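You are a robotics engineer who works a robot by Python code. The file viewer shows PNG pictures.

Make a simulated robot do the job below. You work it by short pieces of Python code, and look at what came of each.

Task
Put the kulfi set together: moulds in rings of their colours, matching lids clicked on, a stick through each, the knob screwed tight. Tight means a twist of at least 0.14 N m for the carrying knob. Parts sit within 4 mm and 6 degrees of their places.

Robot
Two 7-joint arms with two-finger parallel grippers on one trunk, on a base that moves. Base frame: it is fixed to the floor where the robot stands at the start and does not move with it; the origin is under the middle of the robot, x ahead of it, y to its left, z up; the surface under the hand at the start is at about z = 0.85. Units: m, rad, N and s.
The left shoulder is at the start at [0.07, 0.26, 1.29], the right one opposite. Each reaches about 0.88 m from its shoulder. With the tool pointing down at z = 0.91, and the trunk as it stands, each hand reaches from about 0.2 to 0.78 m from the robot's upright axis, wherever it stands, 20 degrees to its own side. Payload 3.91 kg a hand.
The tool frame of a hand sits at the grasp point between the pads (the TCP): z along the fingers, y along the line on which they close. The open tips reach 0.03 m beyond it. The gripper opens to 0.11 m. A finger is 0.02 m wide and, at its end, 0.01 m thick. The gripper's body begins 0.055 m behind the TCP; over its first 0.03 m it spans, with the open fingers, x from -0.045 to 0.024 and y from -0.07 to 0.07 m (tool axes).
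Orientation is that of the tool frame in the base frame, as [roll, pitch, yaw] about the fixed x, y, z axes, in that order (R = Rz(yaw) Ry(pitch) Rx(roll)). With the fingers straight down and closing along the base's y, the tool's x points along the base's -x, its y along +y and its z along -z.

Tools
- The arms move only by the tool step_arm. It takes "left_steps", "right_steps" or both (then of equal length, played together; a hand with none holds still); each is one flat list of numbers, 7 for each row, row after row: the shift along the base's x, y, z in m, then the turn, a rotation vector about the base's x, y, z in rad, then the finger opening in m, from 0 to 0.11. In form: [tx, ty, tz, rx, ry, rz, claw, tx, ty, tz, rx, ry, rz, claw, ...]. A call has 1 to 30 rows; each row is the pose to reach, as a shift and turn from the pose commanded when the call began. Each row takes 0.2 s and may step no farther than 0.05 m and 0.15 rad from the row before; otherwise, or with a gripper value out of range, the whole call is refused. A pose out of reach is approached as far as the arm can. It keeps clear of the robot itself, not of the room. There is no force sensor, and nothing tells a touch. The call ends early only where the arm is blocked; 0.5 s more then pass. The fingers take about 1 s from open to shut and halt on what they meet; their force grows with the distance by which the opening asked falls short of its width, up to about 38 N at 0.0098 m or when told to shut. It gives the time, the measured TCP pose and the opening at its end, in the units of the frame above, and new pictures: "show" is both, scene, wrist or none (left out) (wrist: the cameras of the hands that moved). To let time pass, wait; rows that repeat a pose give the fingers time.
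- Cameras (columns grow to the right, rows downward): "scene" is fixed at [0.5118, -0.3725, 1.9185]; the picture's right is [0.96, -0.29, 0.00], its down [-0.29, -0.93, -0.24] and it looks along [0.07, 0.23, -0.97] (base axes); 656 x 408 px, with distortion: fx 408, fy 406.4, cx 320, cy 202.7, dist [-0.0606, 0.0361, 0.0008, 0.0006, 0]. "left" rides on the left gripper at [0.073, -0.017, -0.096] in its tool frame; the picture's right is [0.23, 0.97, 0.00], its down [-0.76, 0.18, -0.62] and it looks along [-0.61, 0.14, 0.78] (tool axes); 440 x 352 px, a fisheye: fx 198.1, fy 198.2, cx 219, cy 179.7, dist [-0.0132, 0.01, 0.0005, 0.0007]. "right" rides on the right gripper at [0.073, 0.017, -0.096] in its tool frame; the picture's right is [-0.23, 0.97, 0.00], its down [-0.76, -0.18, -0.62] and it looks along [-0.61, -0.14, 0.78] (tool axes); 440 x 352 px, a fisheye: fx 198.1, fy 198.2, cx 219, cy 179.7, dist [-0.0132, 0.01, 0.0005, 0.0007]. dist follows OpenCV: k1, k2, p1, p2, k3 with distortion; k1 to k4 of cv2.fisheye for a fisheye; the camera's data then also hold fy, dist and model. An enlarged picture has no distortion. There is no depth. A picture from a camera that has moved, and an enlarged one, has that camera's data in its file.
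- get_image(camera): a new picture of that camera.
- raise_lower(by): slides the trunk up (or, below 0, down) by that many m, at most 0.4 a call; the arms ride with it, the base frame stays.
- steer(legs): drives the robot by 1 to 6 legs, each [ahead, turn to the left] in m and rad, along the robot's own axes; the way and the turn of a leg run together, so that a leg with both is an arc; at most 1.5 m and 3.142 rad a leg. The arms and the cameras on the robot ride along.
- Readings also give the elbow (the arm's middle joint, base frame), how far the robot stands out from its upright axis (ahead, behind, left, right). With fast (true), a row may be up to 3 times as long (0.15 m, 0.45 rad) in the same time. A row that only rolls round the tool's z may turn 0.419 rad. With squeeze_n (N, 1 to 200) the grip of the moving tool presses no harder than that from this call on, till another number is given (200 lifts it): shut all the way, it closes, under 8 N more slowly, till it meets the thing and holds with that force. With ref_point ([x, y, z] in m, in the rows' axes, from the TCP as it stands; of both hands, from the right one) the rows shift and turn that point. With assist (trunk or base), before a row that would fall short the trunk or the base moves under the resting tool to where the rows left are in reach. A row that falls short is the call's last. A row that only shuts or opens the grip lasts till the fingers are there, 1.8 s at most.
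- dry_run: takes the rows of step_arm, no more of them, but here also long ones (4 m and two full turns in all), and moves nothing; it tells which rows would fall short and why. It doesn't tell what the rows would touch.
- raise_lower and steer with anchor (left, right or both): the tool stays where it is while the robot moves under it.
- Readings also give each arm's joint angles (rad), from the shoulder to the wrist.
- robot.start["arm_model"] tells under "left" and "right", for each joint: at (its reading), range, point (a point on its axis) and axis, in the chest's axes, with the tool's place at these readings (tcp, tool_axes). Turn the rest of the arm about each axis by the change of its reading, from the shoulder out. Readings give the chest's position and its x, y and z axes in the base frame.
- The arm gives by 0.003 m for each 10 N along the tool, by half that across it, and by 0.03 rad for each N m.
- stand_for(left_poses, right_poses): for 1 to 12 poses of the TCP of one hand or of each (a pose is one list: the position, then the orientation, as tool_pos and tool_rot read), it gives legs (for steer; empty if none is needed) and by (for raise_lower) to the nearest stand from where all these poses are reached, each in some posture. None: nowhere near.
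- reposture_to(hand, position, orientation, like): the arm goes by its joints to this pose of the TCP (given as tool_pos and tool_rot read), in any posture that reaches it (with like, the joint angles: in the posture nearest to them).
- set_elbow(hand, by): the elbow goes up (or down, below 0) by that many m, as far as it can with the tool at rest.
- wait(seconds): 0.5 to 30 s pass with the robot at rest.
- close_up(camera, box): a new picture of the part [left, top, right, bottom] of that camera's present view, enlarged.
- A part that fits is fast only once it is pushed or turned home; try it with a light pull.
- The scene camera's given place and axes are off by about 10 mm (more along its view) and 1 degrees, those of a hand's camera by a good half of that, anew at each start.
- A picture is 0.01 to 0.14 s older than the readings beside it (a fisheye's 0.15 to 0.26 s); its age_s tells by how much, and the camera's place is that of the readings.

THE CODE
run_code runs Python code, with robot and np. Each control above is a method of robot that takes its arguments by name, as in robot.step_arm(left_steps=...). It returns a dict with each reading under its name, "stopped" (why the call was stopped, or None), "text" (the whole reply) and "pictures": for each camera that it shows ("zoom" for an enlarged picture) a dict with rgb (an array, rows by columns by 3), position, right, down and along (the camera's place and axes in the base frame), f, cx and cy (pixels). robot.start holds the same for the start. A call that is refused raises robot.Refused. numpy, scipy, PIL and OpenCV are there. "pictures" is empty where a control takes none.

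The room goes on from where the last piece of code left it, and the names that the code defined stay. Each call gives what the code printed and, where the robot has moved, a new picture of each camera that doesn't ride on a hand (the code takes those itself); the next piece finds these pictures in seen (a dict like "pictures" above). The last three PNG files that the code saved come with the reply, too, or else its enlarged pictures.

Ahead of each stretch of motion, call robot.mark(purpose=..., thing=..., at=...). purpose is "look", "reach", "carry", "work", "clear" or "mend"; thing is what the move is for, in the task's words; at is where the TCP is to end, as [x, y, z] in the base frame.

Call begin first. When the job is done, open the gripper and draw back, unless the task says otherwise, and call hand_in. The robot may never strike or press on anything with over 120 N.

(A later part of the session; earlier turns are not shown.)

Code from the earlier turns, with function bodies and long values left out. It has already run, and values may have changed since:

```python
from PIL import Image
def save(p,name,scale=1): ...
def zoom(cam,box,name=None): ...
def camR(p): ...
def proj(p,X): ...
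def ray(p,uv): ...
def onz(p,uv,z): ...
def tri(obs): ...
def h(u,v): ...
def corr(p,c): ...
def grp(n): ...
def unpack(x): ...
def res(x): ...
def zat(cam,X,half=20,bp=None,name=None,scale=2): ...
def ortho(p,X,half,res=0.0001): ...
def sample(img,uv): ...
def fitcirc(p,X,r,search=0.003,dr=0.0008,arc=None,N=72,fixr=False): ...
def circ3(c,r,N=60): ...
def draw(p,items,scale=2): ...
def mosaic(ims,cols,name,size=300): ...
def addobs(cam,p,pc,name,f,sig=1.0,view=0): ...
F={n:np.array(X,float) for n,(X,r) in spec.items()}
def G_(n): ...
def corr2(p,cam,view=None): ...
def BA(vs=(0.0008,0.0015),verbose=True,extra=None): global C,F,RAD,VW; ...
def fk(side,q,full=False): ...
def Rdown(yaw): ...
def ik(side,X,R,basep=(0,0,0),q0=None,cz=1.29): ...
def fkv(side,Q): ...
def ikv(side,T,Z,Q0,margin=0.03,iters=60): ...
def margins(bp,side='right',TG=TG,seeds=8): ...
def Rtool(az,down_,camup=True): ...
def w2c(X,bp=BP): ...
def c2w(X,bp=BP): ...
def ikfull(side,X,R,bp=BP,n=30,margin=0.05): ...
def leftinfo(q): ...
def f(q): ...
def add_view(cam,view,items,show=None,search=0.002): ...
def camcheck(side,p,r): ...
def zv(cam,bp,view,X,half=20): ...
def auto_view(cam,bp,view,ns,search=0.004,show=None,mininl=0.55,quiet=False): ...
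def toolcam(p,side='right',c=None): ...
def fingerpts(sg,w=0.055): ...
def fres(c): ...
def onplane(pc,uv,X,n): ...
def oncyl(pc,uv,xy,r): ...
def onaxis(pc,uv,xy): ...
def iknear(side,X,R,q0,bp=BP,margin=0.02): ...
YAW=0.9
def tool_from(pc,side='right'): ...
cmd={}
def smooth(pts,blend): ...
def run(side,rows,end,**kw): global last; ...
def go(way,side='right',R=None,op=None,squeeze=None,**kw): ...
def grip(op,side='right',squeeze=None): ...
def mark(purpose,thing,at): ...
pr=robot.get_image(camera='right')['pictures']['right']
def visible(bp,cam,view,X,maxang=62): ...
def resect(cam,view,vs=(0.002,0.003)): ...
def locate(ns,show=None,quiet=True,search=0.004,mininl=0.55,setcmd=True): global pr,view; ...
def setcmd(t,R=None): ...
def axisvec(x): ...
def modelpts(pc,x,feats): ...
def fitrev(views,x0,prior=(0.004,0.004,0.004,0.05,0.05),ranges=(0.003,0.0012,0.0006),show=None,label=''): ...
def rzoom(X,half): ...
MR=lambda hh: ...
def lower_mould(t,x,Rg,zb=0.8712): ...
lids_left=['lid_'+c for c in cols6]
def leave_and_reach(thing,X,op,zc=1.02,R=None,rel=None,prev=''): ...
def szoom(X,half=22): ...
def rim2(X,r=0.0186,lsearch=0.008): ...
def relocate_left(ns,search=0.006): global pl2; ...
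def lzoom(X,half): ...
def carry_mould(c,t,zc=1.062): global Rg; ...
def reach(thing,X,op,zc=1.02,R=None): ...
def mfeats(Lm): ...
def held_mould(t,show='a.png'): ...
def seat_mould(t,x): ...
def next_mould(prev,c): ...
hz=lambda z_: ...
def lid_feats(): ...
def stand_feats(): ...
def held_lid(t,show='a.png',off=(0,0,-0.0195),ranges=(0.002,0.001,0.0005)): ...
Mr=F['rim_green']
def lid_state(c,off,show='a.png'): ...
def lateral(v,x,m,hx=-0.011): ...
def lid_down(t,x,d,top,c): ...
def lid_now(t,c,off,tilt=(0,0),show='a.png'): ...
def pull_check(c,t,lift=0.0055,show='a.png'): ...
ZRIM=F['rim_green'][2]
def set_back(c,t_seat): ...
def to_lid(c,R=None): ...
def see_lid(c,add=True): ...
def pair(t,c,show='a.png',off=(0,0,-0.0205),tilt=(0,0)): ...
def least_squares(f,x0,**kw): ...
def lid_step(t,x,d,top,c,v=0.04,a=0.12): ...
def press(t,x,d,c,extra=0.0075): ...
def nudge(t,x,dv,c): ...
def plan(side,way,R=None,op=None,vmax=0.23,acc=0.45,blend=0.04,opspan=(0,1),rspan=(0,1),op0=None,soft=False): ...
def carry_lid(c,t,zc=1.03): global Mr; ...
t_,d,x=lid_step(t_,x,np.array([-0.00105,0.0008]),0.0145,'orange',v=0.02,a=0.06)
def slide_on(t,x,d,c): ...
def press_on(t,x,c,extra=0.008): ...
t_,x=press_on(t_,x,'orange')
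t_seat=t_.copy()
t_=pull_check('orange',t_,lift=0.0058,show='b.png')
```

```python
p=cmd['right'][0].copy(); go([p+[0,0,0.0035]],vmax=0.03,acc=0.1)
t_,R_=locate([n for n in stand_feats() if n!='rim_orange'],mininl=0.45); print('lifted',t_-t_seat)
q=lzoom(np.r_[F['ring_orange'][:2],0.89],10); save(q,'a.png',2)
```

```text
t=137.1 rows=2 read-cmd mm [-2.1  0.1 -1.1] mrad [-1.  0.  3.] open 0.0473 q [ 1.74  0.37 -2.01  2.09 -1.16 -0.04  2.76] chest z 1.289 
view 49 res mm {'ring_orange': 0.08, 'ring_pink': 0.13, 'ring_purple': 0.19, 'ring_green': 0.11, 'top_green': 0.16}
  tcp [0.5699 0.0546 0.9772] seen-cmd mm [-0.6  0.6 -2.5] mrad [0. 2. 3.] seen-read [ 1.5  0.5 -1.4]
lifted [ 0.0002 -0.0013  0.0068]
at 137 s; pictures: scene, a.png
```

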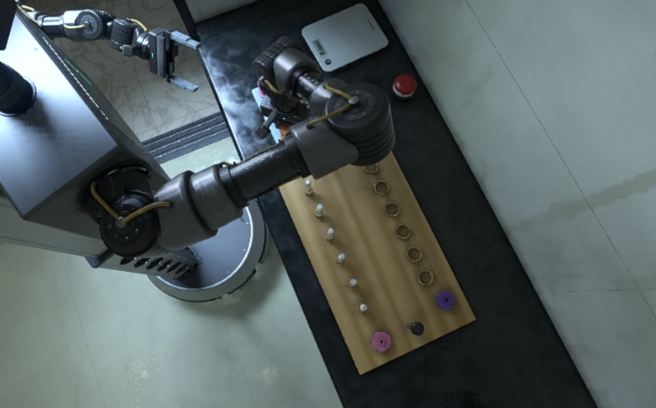

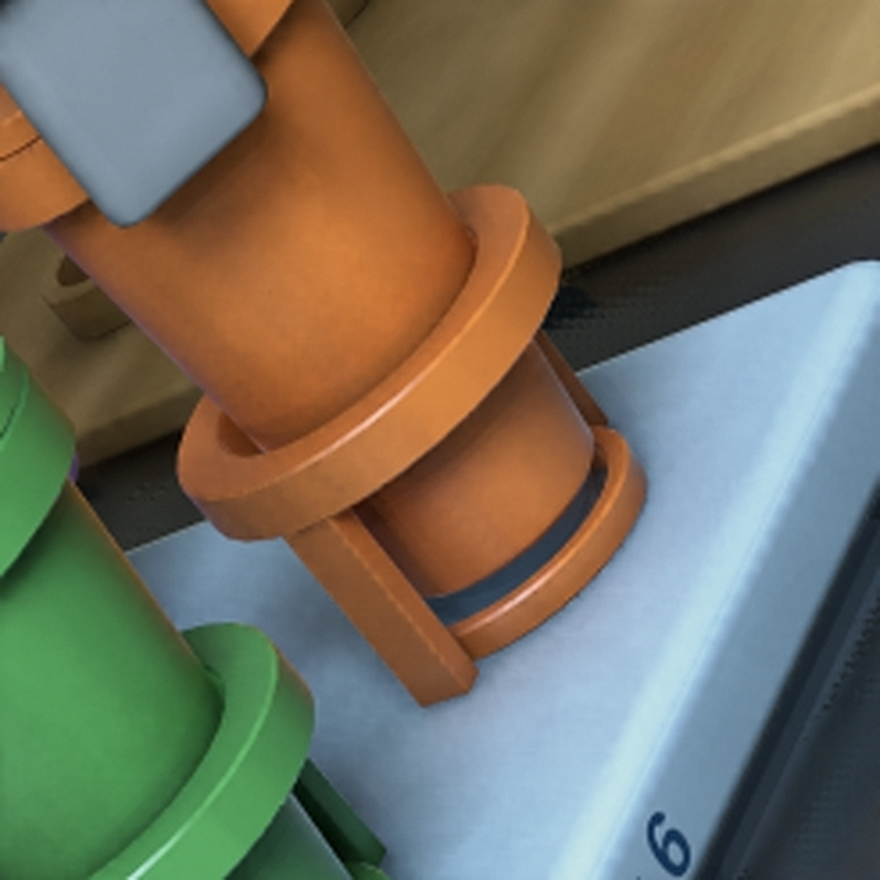

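```python
set_back('orange',t_seat)
t_=to_lid('purple'); see_lid('orange'); save(pr,'b.png',2)
# the knob is close to the camera here: keep a picture of it for later
KN=[np.array([0.72,-0.513,0.936])]
kq=[rzoom(KN[0]-[0,0,0.03],40),szoom(KN[0],16)]
```

```text
t=138.1 rows=3 read-cmd mm [-1.7  0.4 -0.4] mrad [ 0. -1.  3.] open 0.0473 q [ 1.73  0.36 -2.02  2.08 -1.16 -0.06  2.76] chest z 1.289 
t=138.7 rows=1 read-cmd mm [-1.8  0.7 -0.4] mrad [ 0. -1.  3.] open 0.0643 q [ 1.73  0.36 -2.02  2.08 -1.16 -0.06  2.76] chest z 1.289 
t=142.7 rows=18 read-cmd mm [-1.9  0.2 -1.9] mrad [0. 2. 3.] open 0.0643 q [ 1.5   1.   -2.23  0.55 -1.1   0.57  0.78] chest z 1.291 
view 50 res mm {'lid_purple': 0.0}
  tcp [ 0.8282 -0.4773  0.9285] seen-cmd mm [-1.1  0.9 -0.5] mrad [1. 0. 1.] seen-read [0.8 0.7 1.3]
orange lid fit [0.5689 0.0534 0.9534] tilt mrad [ 5. -3.] inl [0.42, 0.82]
  on ring mm [-0.6 -0.1  4.3]
at 143 s; pictures: scene, c.png, b.png
```

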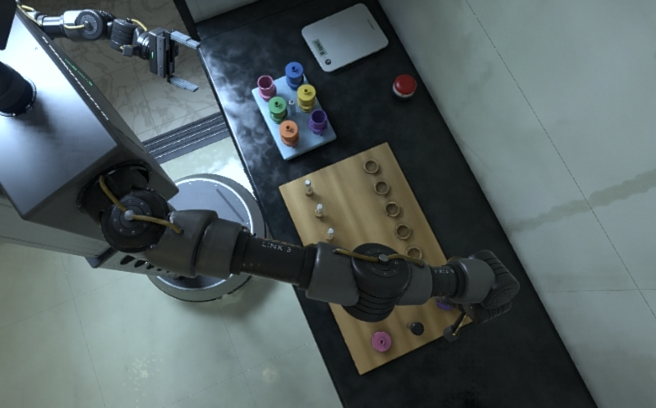

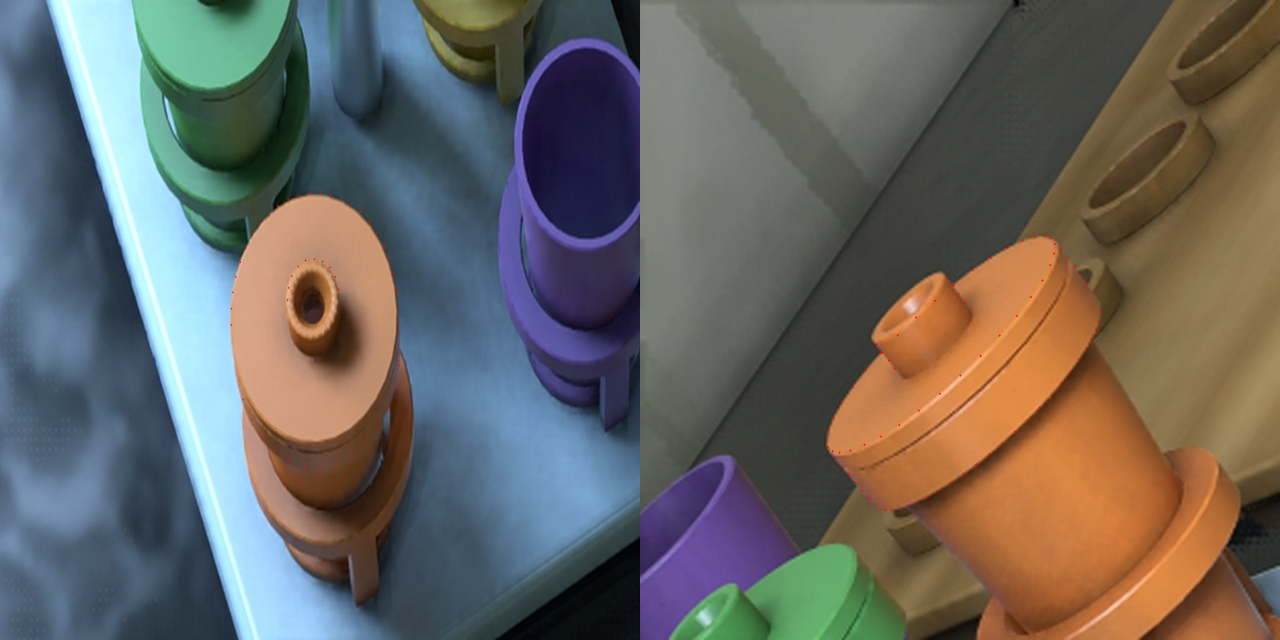

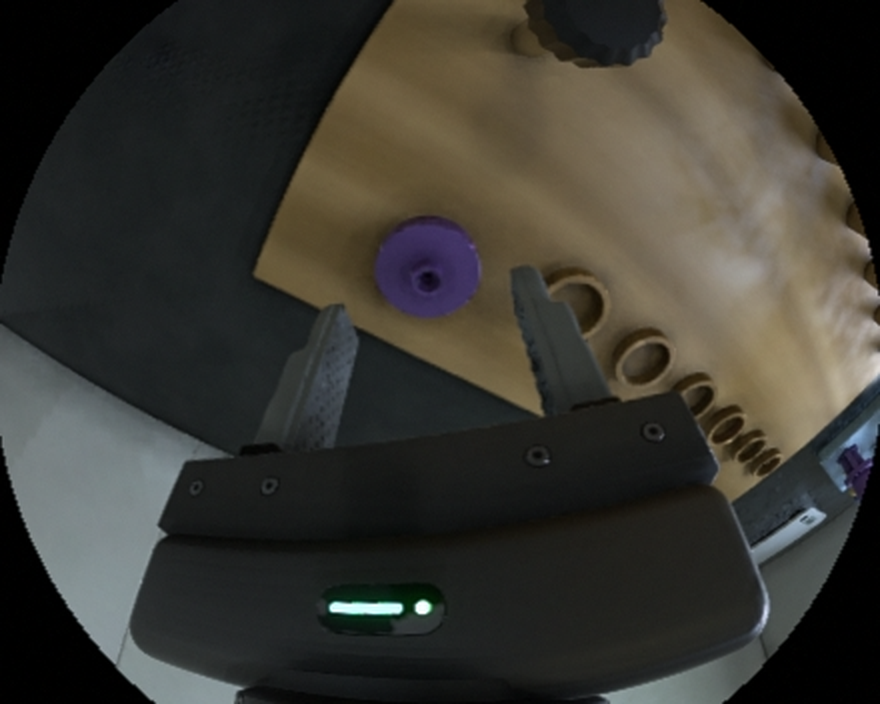

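```python
t_,d,x=carry_lid('purple',t_)
```

```text
t=143.8 rows=3 read-cmd mm [0.9 0.1 1.3] mrad [ 2. -2.  3.] open 0.0639 q [ 1.35  0.93 -2.28  0.41 -0.97  0.71  0.84] chest z 1.2906 
t=144.7 rows=1 read-cmd mm [0.6 0.4 1.3] mrad [ 2. -2.  3.] open 0.0469 q [ 1.35  0.93 -2.27  0.42 -0.98  0.7   0.84] chest z 1.2905 
t=149.3 rows=21 read-cmd mm [-1.6 -1.1 -1.9] mrad [ 0. -1.  3.] open 0.0469 q [ 1.74  0.41 -1.98  1.8  -1.21  0.08  2.45] chest z 1.2874 
view 51 res mm {'ring_yellow': 0.13, 'ring_pink': 0.19, 'ring_blue': 0.11, 'ring_purple': 0.14, 'rim_pink': 0.31, 'top_green': 0.04, 'top_yellow': 0.19, 'top_orange': 0.17}
  tcp [0.6538 0.066  0.9896] seen-cmd mm [ 0.4  0.9 -0.9] mrad [0. 2. 4.] seen-read [1.9 2.  0.9]
 lid fit [0.6537 0.0652 0.9706] tilt mrad [14.  8.] inl [0.81]
 mould fit [0.6531 0.0649 0.949 ] tilt mrad [-0. -0.] inl [1.0]
 lid fit [0.6561 0.0629 0.9703] tilt mrad [-7.  5.] inl [0.57]
 mould fit [0.6514 0.0661 0.9489] tilt mrad [-0. -0.] inl [0.66]
offset mm [-0.09 -0.16] sideways [-0.08 -0.19] | right camera alone [ 0.2  0.1 21.5] lid-tcp [-0.0001 -0.0007 -0.019 ]
at 149 s; pictures: scene, a.png
```

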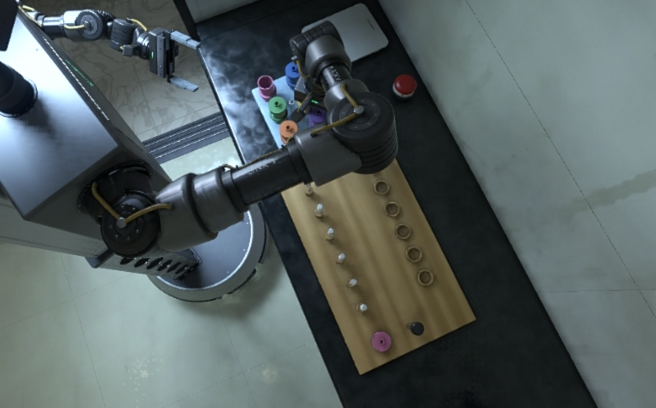

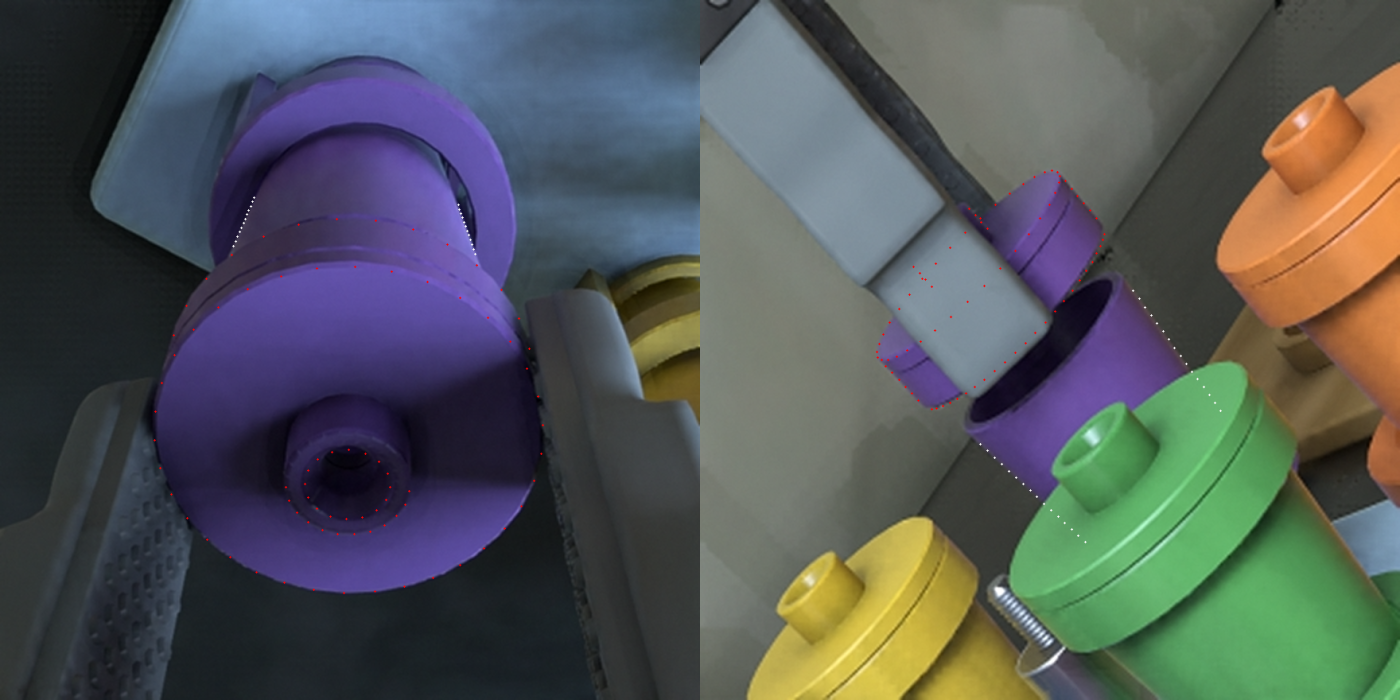

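```python
t_,x=slide_on(t_,x,np.array([0.0001,0.0]),'purple')
assert x[2]-ZRIM<0.0100
t_,x=press_on(t_,x,'purple',extra=0.0075)
assert x[2]-ZRIM<0.0054
t_seat=t_.copy()
sb=szoom(F['ring_purple'],20)
t_=pull_check('purple',t_,lift=0.0075,show='b.png'); print('lifted',t_-t_seat)
sa=szoom(F['ring_purple'],20)
Image.fromarray(np.hstack([sb['rgb'],sa['rgb']])).save('c.png')
```

```text
t=150.6 rows=5 read-cmd mm [-1.5 -1.8  5.2] mrad [ 8. -0.  5.] open 0.0469 q [ 1.72  0.41 -1.98  1.79 -1.2   0.06  2.44] chest z 1.2881 
view 52 res mm {'ring_yellow': 0.1, 'ring_purple': 0.11, 'rim_pink': 0.16, 'top_green': 0.1, 'top_orange': 0.11}
  tcp [0.6537 0.0654 0.9803] seen-cmd mm [-0.  -0.6  4.7] mrad [5. 1. 7.] seen-read [ 1.5  1.2 -0.5]
 lid fit [0.6535 0.0647 0.9613] tilt mrad [3. 2.] inl [0.78]
 lid fit [0.6564 0.063  0.9605] tilt mrad [ 4. -9.] inl [0.54]
lid-rim mm [ 0.1 -0.4 12.2] left z 11.4 lid-tcp [-0.0002 -0.0006 -0.019 ]
Traceback (most recent call last):
  File "code72", line 2, in <module>
    assert x[2]-ZRIM<0.0100
           ^^^^^^^^^^^^^^^^
AssertionError
at 151 s; pictures: scene, a.png
```

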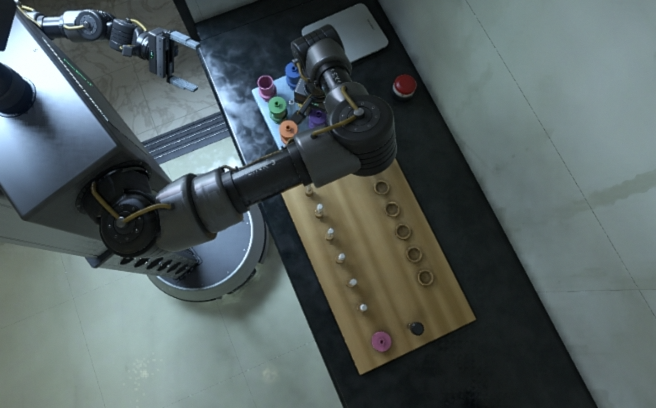

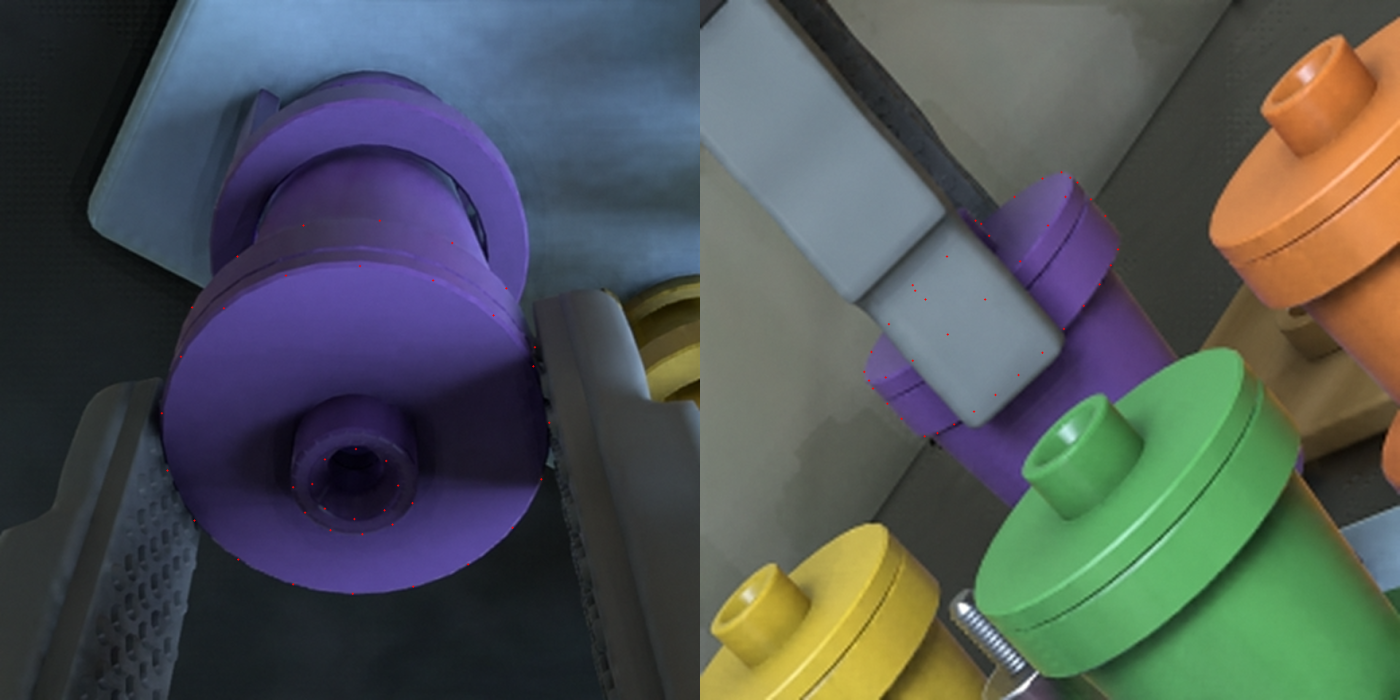

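```python
off=x[:3]-t_
d,x=pair(t_,'purple',off=off,tilt=x[3:])
```

```text
lid fit [0.6535 0.0647 0.9613] tilt mrad [4. 2.] inl [0.79]
 mould fit [0.6524 0.065  0.949 ] tilt mrad [-0.  0.] inl [0.88]
 lid fit [0.6562 0.063  0.9606] tilt mrad [  7. -11.] inl [0.64]
 mould fit [0.6535 0.0663 0.9461] tilt mrad [-0. -0.] inl [0.56]
offset mm [-0.26 -1.36] sideways [-0.91 -1.29] | right camera alone [ 0.  -0.4 12.3] lid-tcp [-0.0002 -0.0006 -0.019 ]
at 151 s; pictures: a.png
```

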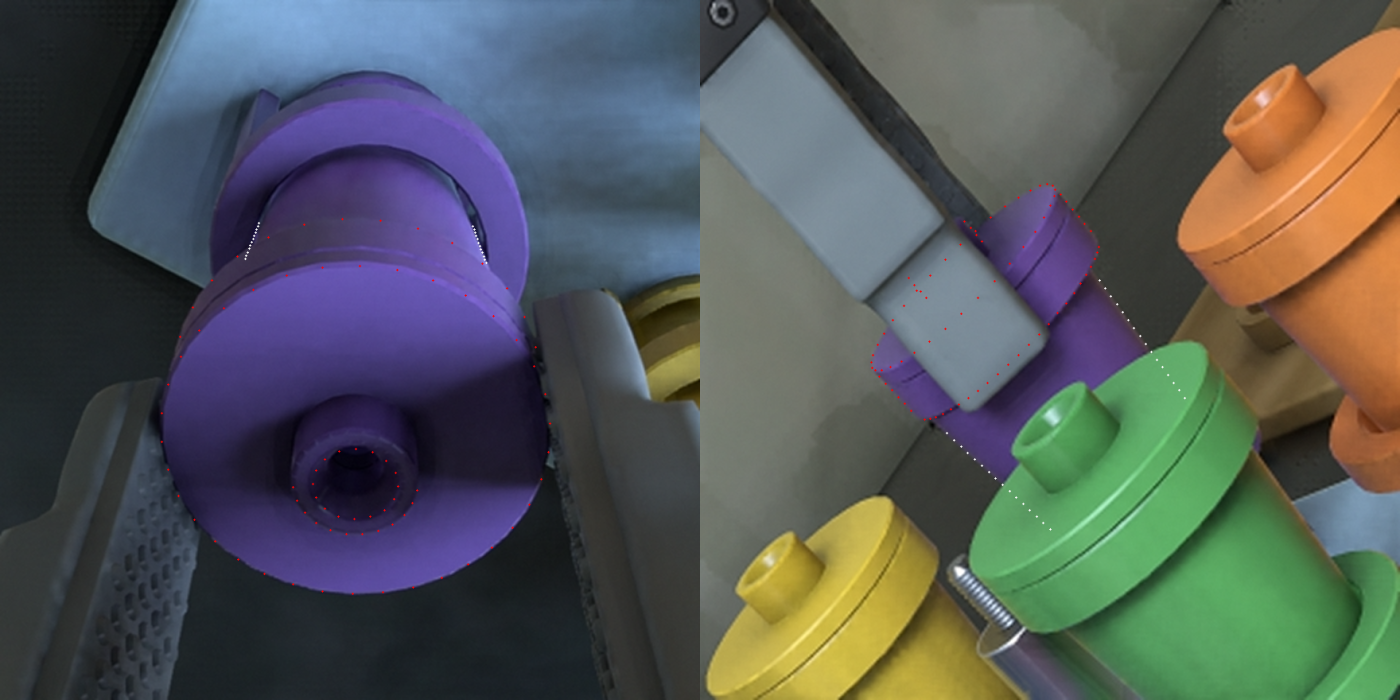

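```python
p=cmd['right'][0].copy(); mark('mend','purple lid',p+[-0.0002,0.0012,0])
rows=np.array([[0,0,0.003],[0,0.0003,0.0055],[-0.0002,0.0012,0.0057],[-0.0002,0.0012,0.004],[-0.0002,0.0012,0.002],[-0.0002,0.0012,0.0]])
run('right',np.c_[rows,np.zeros((len(rows),4))],[p+rows[-1],cmd['right'][1],0.0])
t_,R_=locate([n for n in stand_feats() if n!='rim_purple'],mininl=0.45)
d,x=pair(t_,'purple',off=off,tilt=x[3:])
```

```text
t=152.2 rows=6 read-cmd mm [-0.1 -2.   6. ] mrad [7. 1. 5.] open 0.0469 q [ 1.72  0.41 -1.97  1.78 -1.2   0.06  2.44] chest z 1.2881 
view 53 res mm {'ring_yellow': 0.04, 'ring_pink': 0.3, 'ring_purple': 0.18, 'rim_pink': 0.38, 'top_green': 0.07, 'top_yellow': 0.14, 'top_orange': 0.15}
  tcp [0.6536 0.0666 0.9802] seen-cmd mm [ 0.1 -0.5  4.6] mrad [7. 4. 6.] seen-read [ 0.2  1.4 -1.4]
 lid fit [0.6533 0.0659 0.9613] tilt mrad [ 5. -6.] inl [0.74]
 mould fit [0.6518 0.065  0.949 ] tilt mrad [-0.  0.] inl [0.79]
 lid fit [0.658  0.0631 0.9601] tilt mrad [  5. -11.] inl [0.57]
 mould fit [0.6514 0.0683 0.9489] tilt mrad [0. 0.] inl [0.47]
offset mm [-0.66 -0.65] sideways [-0.11 -0.9 ] | right camera alone [-0.2  0.9 12.3] lid-tcp [-0.0003 -0.0007 -0.0189]
at 152 s; pictures: scene, a.png
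```

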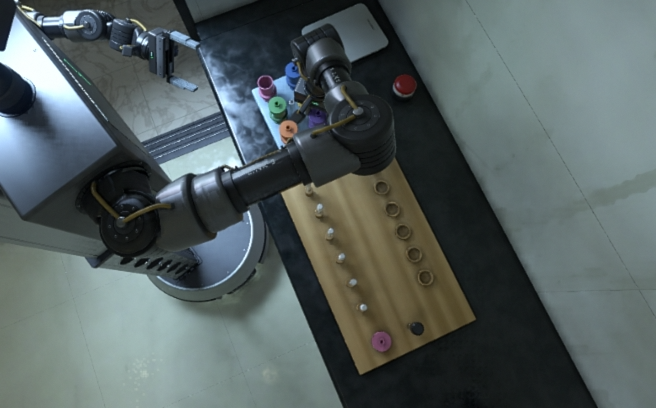

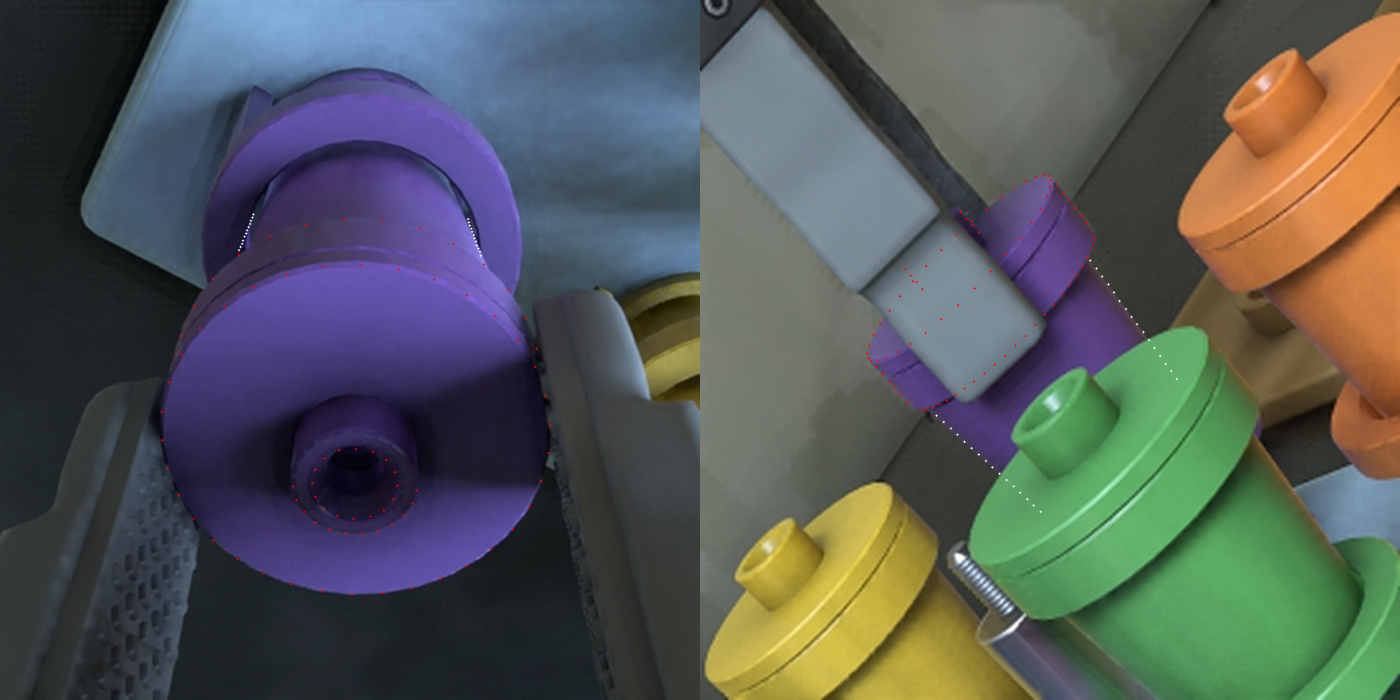

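```python
p=cmd['right'][0].copy(); mark('mend','purple lid',p+[0,0,0.0095])
go([p+[0,0,0.0095]],vmax=0.03,acc=0.1)
t_,R_=locate([n for n in stand_feats() if n!='rim_purple'],mininl=0.45)
d,x=pair(t_,'purple',off=off,tilt=x[3:])
q=lzoom(F['rim_purple'],10); save(q,'b.png',2)
```

```text
t=153.4 rows=4 read-cmd mm [-0.  -3.1  1.2] mrad [ 0. -1.  2.] open 0.0469 q [ 1.73  0.41 -1.97  1.79 -1.21  0.07  2.45] chest z 1.2871 
view 54 res mm {'ring_yellow': 0.02, 'ring_pink': 0.32, 'ring_purple': 0.16, 'rim_pink': 0.38, 'top_green': 0.05, 'top_yellow': 0.13, 'top_orange': 0.16}
  tcp [0.6544 0.0659 0.9841] seen-cmd mm [ 0.8 -1.3 -1. ] mrad [1. 2. 4.] seen-read [ 0.9  1.8 -2.2]
 lid fit [0.6541 0.065  0.9654] tilt mrad [ 9. -6.] inl [0.76]
 mould fit [0.6531 0.0649 0.949 ] tilt mrad [-0. -0.] inl [1.0]
 lid fit [0.6565 0.0632 0.9644] tilt mrad [-1. -8.] inl [0.56]
 mould fit [0.6533 0.0651 0.9457] tilt mrad [-0. -0.] inl [0.59]
offset mm [ 0.46 -0.19] sideways [-0.43  0.08] | right camera alone [ 0.6 -0.1 16.3] lid-tcp [-0.0003 -0.0009 -0.0188]
at 153 s; pictures: scene, a.png, b.png
```

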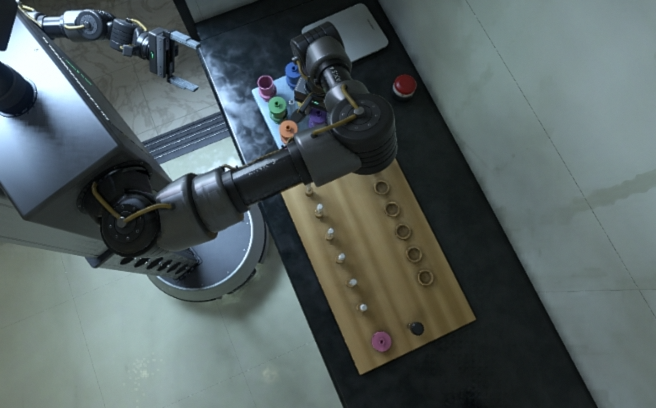

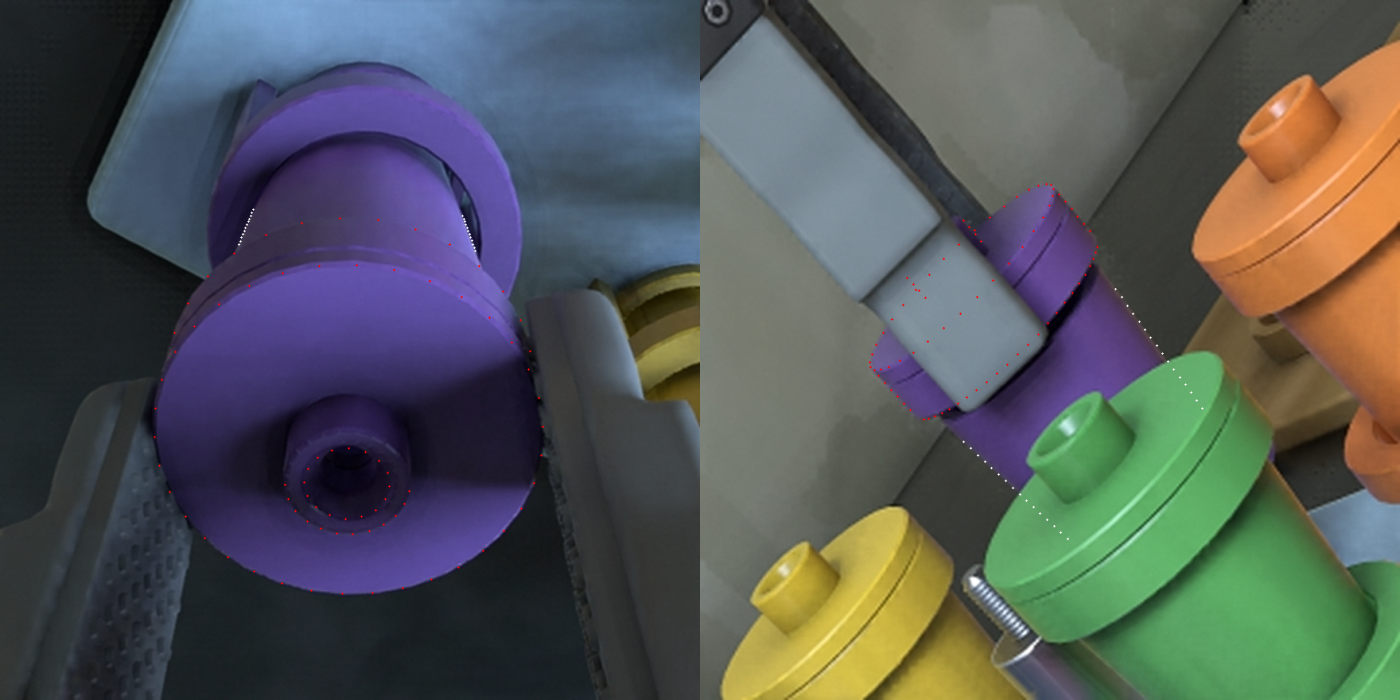

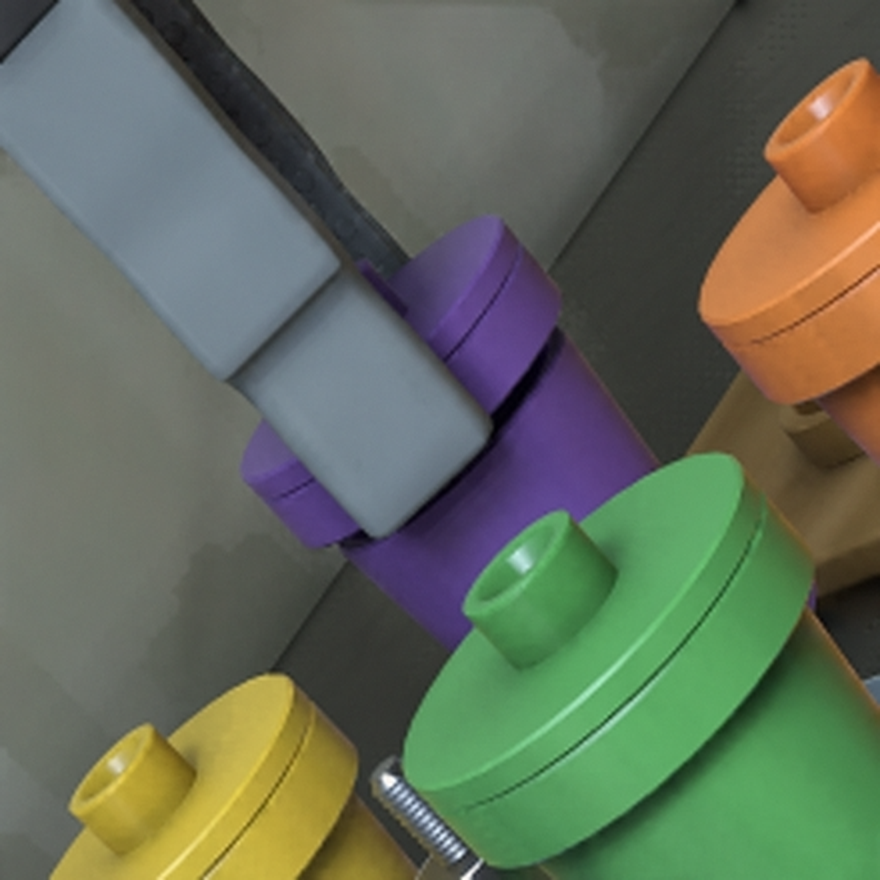

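```python
mark('carry','purple lid',F['rim_purple']+[0,0,0.023])
t_,d,x=nudge(t_,x,np.array([-0.0001,0.0001,-0.0032]),'purple')
```

```text
t=154.1 rows=3 read-cmd mm [-0.9 -4.2  2.4] mrad [ 0. -1.  2.] open 0.0469 q [ 1.74  0.4  -1.99  1.79 -1.19  0.07  2.45] chest z 1.2872 
view 55 res mm {'ring_yellow': 0.12, 'ring_purple': 0.23, 'rim_pink': 0.2, 'top_green': 0.07, 'top_yellow': 0.23, 'top_orange': 0.13}
  tcp [0.6542 0.0661 0.9828] seen-cmd mm [ 0.8 -1.1  0.9] mrad [-2.  3.  6.] seen-read [ 1.7  3.  -1.5]
 lid fit [0.654  0.0653 0.9639] tilt mrad [ 9. -2.] inl [0.79]
 mould fit [0.6532 0.0649 0.949 ] tilt mrad [-0. -0.] inl [1.0]
 lid fit [0.6578 0.0624 0.963 ] tilt mrad [-2.  1.] inl [0.62]
 mould fit [0.6507 0.0668 0.9489] tilt mrad [-0. -0.] inl [0.66]
offset mm [-0.   -0.06] sideways [-0.05 -0.06] | right camera alone [ 0.5  0.2 14.8] lid-tcp [-0.0002 -0.0008 -0.019 ]
at 154 s; pictures: scene, a.png
```

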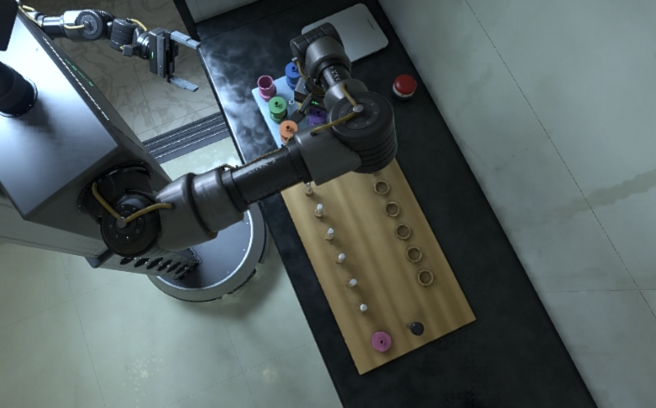

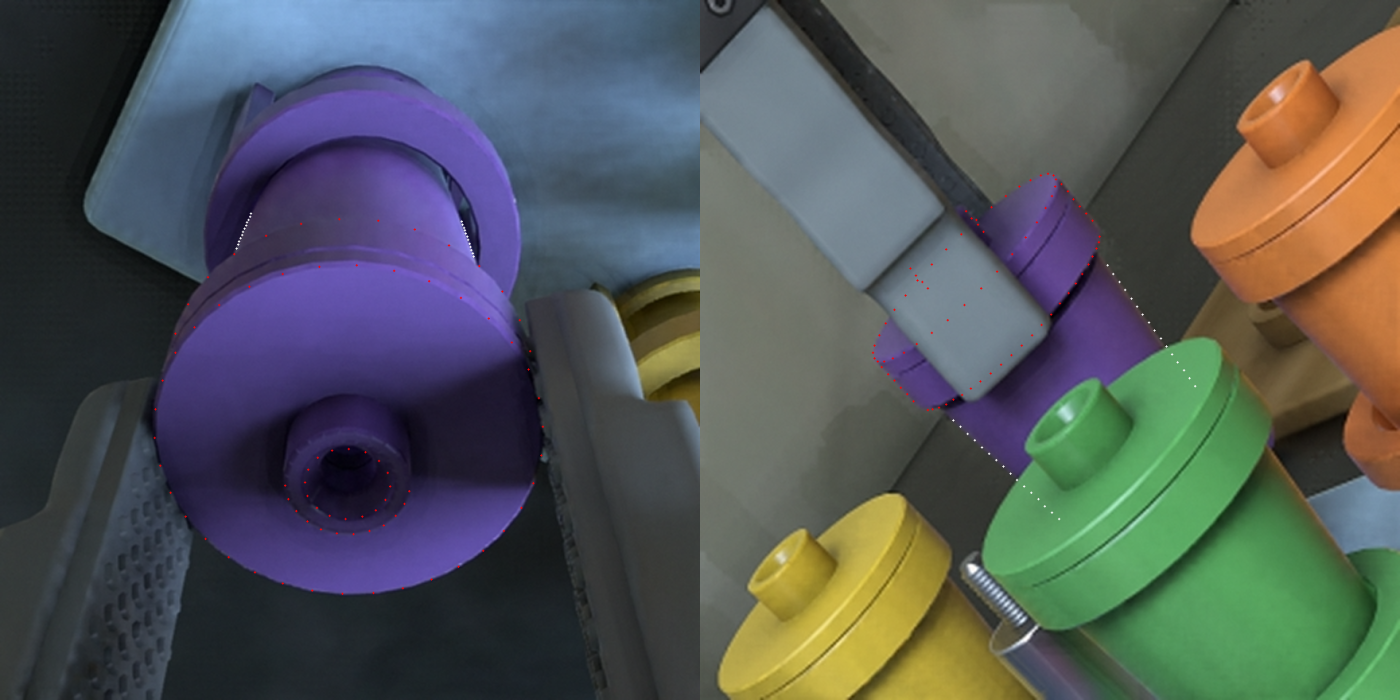

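```python
t_,x=slide_on(t_,x,np.array([0.00015,-0.0002]),'purple')
assert x[2]-ZRIM<0.0100
t_,x=press_on(t_,x,'purple',extra=0.0075)
assert x[2]-ZRIM<0.0054
t_seat=t_.copy()
t_=pull_check('purple',t_,lift=0.0078,show='b.png'); print('lifted',t_-t_seat)
```

```text
t=155.2 rows=4 read-cmd mm [-2.  -0.4 -1.4] mrad [ 0. -1.  2.] open 0.0469 q [ 1.72  0.4  -2.    1.78 -1.18  0.06  2.45] chest z 1.2872 
view 56 res mm {'ring_yellow': 0.03, 'ring_blue': 0.17, 'ring_purple': 0.28, 'rim_pink': 0.27, 'top_green': 0.09, 'top_yellow': 0.08, 'top_orange': 0.25}
  tcp [0.6541 0.066  0.9739] seen-cmd mm [ 0.  -0.4 -1.6] mrad [ 0. -1.  4.] seen-read [ 2.   0.1 -0.2]
 lid fit [0.6539 0.0651 0.955 ] tilt mrad [ 4. -5.] inl [0.74]
 lid fit [0.6542 0.0646 0.9549] tilt mrad [ 4. -7.] inl [0.59]
lid-rim mm [0.4 0.  6. ] left z 5.9 lid-tcp [-0.0002 -0.0008 -0.0189]
t=156.2 rows=4 read-cmd mm [-1.5  1.   6.5] mrad [ 1. -5.  5.] open 0.0469 q [ 1.71  0.39 -2.    1.77 -1.18  0.05  2.44] chest z 1.2864 
view 57 res mm {'ring_yellow': 0.12, 'ring_blue': 0.21, 'ring_purple': 0.19, 'rim_pink': 0.3, 'top_green': 0.11, 'top_yellow': 0.12, 'top_orange': 0.19}
  tcp [0.6533 0.0671 0.9716] seen-cmd mm [-0.8  0.8  7.4] mrad [-0. -6.  5.] seen-read [ 0.7 -0.2  0.9]
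 lid fit [0.6533 0.0664 0.9528] tilt mrad [7. 9.] inl [0.82]
 lid fit [0.6549 0.0659 0.9521] tilt mrad [ 1. -1.] inl [0.65]
lid-rim mm [-0.2  1.3  3.7] left z 3.1 lid-tcp [-0.     -0.0007 -0.0188]
t=157.3 rows=4 read-cmd mm [-1.  -0.   0.1] mrad [-0. -0.  2.] open 0.0467 q [ 1.72  0.4  -1.98  1.78 -1.2   0.06  2.44] chest z 1.2868 
view 58 res mm {'rim_pink': 0.14, 'top_green': 0.11, 'top_orange': 0.13}
  tcp [0.6541 0.0675 0.9772] seen-cmd mm [ 0.1  1.2 -2.2] mrad [-3. -2.  6.] seen-read [ 1.   1.2 -2.3]
lifted [0.0009 0.0004 0.0056]
at 157 s; pictures: scene, a.png, b.png
```

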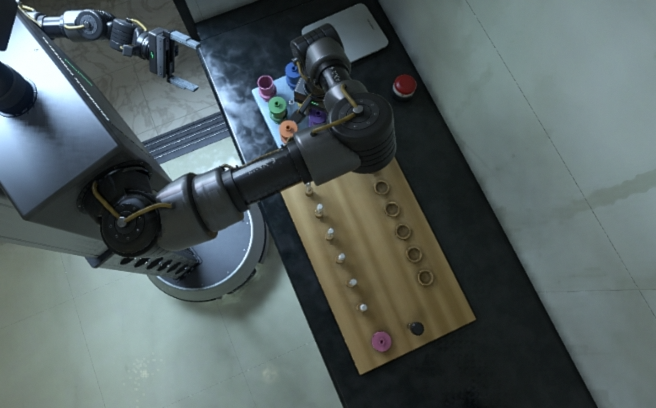

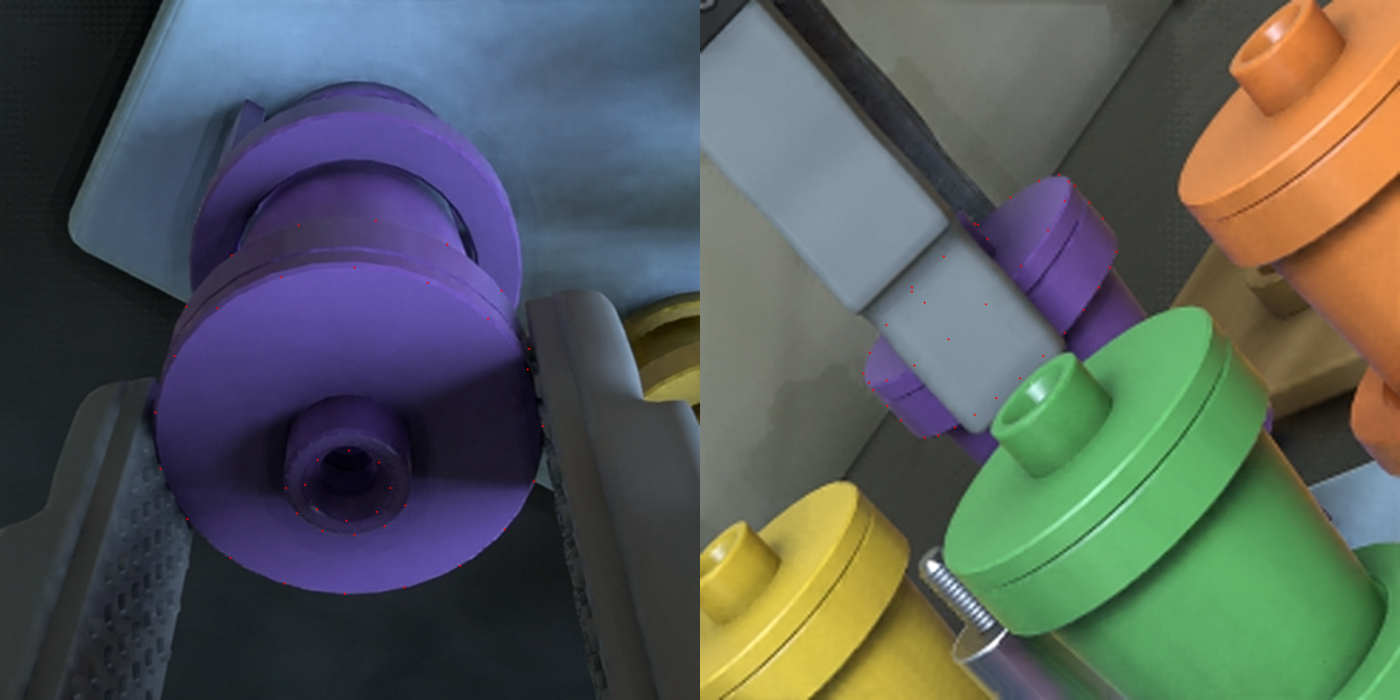

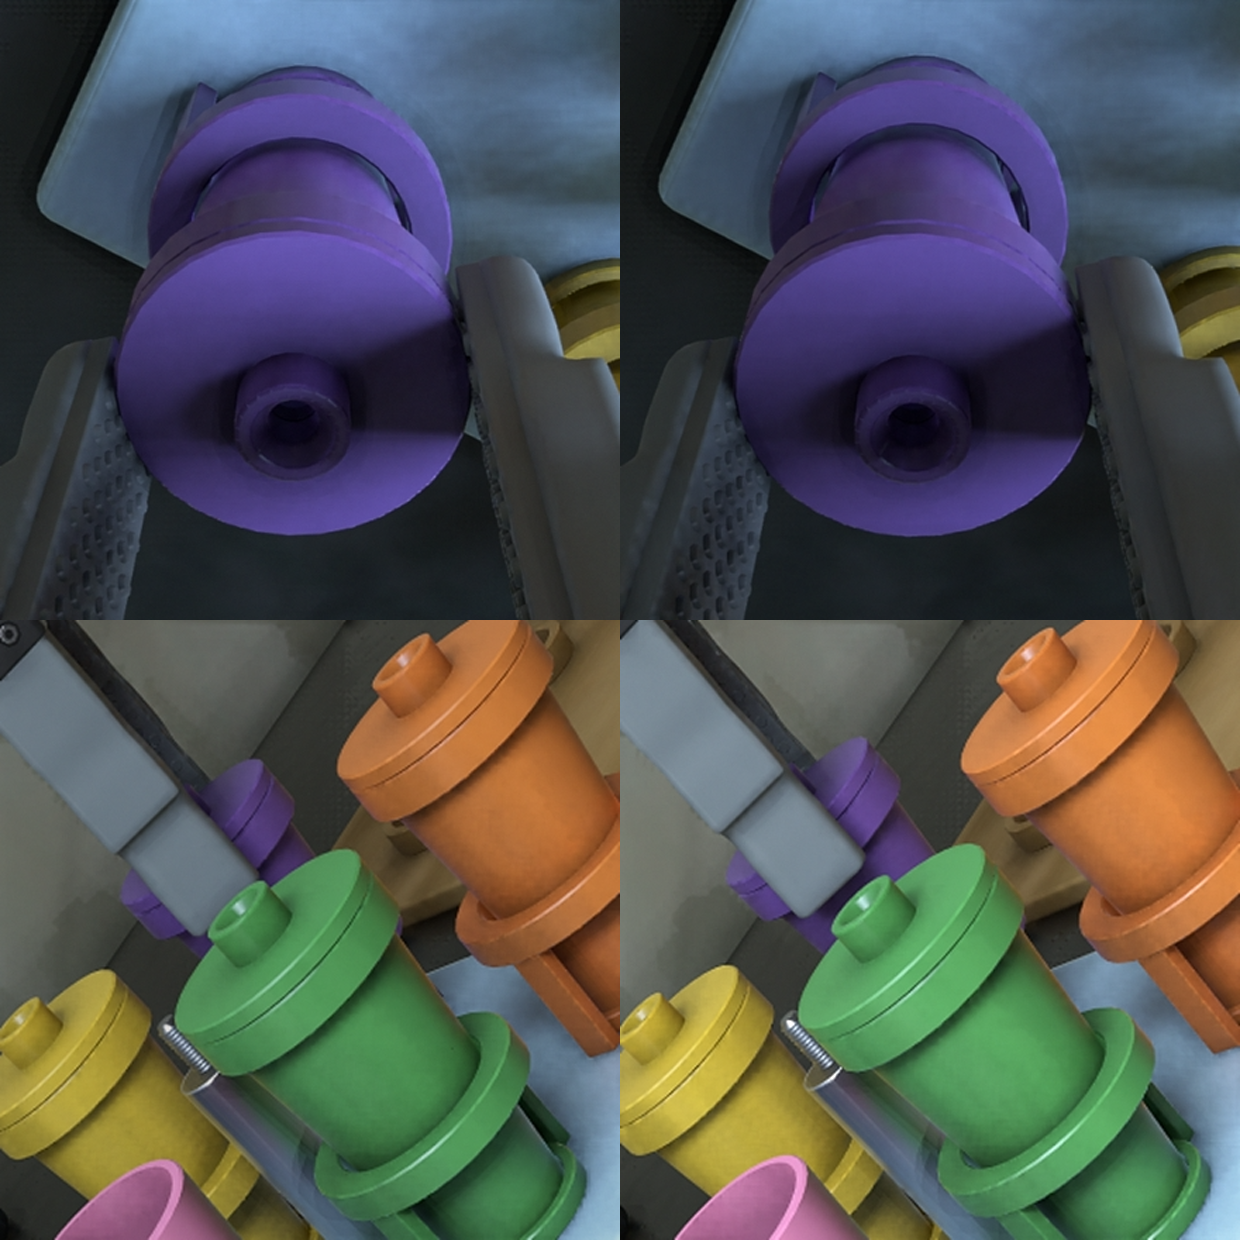

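```python
q=szoom(F['ring_purple']-[0,0,0.02],12); save(q,'a.png',1.6)
im=np.array(Image.open('b.png')).astype(float)
for name,x0 in (('pressed',0),('pulled',620)):
    out=[]
    for row in (200,206,212):
        line=im[row-1:row+2,x0:x0+620].mean(0); g=np.linalg.norm(np.gradient(line,axis=0),axis=1)
        out.append((row,np.round(line[190:212,2]).astype(int).tolist(),np.round(line[380:405,2]).astype(int).tolist()))
    print(name); [print(o) for o in out]
```

```text
pressed
(200, [47, 46, 45, 46, 47, 46, 45, 48, 56, 63, 62, 60, 60, 63, 67, 71, 74, 77, 78, 79, 79, 79], [185, 186, 186, 187, 185, 183, 179, 174, 165, 156, 150, 139, 122, 98, 82, 78, 77, 74, 71, 68, 64, 72, 94, 119, 139])
(206, [48, 49, 50, 46, 45, 50, 57, 61, 62, 61, 66, 71, 75, 76, 77, 79, 79, 79, 79, 79, 78, 79], [185, 186, 187, 186, 186, 187, 189, 189, 187, 187, 186, 184, 178, 166, 121, 70, 47, 44, 52, 55, 58, 60, 60, 61, 75])
(212, [53, 54, 63, 78, 80, 72, 65, 66, 70, 73, 74, 76, 78, 79, 78, 77, 76, 75, 74, 74, 73, 74], [179, 181, 181, 182, 185, 188, 191, 193, 195, 197, 198, 198, 196, 196, 195, 176, 139, 91, 58, 53, 54, 55, 56, 56, 58])
pulled
(200, [48, 51, 60, 75, 75, 65, 57, 55, 55, 56, 57, 59, 64, 67, 68, 69, 70, 70, 70, 71, 71, 72], [176, 178, 179, 180, 180, 181, 181, 180, 180, 180, 161, 119, 74, 49, 39, 42, 42, 44, 45, 46, 55, 65, 67, 61, 72])
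(206, [48, 67, 91, 99, 86, 66, 59, 57, 59, 62, 64, 64, 64, 66, 66, 67, 68, 68, 68, 69, 69, 69], [172, 175, 177, 179, 181, 182, 184, 185, 184, 186, 186, 186, 177, 145, 94, 55, 48, 47, 49, 50, 50, 60, 79, 104, 92])
(212, [71, 100, 115, 106, 87, 71, 68, 65, 65, 65, 65, 66, 67, 66, 67, 67, 67, 68, 67, 66, 65, 65], [166, 167, 168, 170, 174, 178, 182, 184, 185, 188, 189, 188, 188, 192, 182, 150, 104, 70, 56, 58, 54, 51, 57, 72, 77])
at 157 s; pictures: a.png
```

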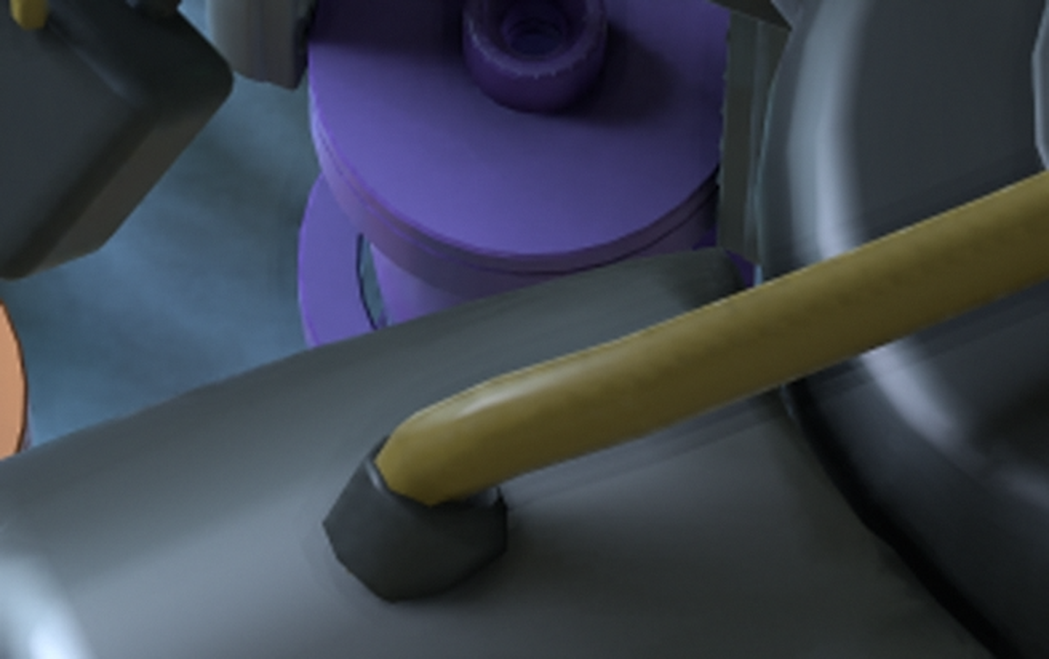

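```python
set_back('purple',t_seat)
t_=to_lid('pink',R=Rdown(1.1)); see_lid('purple'); save(pr,'b.png',2)
kq2=rzoom(KN[0]-[0,0,0.035],60); save(kq2,'a.png',2)
```

```text
t=158.1 rows=3 read-cmd mm [-1.6 -0.7  4.5] mrad [-1. -3.  2.] open 0.0467 q [ 1.71  0.4  -1.98  1.78 -1.19  0.06  2.44] chest z 1.2871 
t=158.9 rows=1 read-cmd mm [-2.3 -2.3 -0.1] mrad [-1. -3.  4.] open 0.0635 q [ 1.71  0.4  -1.99  1.78 -1.19  0.05  2.44] chest z 1.2868 
t=162.0 rows=18 read-cmd mm [  5.8 182.6  94.4] mrad [ -1.  -0. -58.] open 0.0635 q [ 2.42  1.48 -2.5   2.04 -1.46  0.02  1.47] chest z 1.2912 
view 59 res mm {'lid_pink': 0.02, 'st3': 0.01, 'st6': 0.03}
  tcp [ 0.6452 -0.3424  1.0224] seen-cmd mm [  6.4 182.   93.3] mrad [  0.   1. -61.] seen-read [ 0.6 -0.6 -1.1]
purple lid fit [0.6532 0.066  0.9527] tilt mrad [-10.   7.] inl [0.29, 0.65]
  on ring mm [0.6 0.  3.7]
at 162 s; pictures: scene, c.png, b.png, a.png
```

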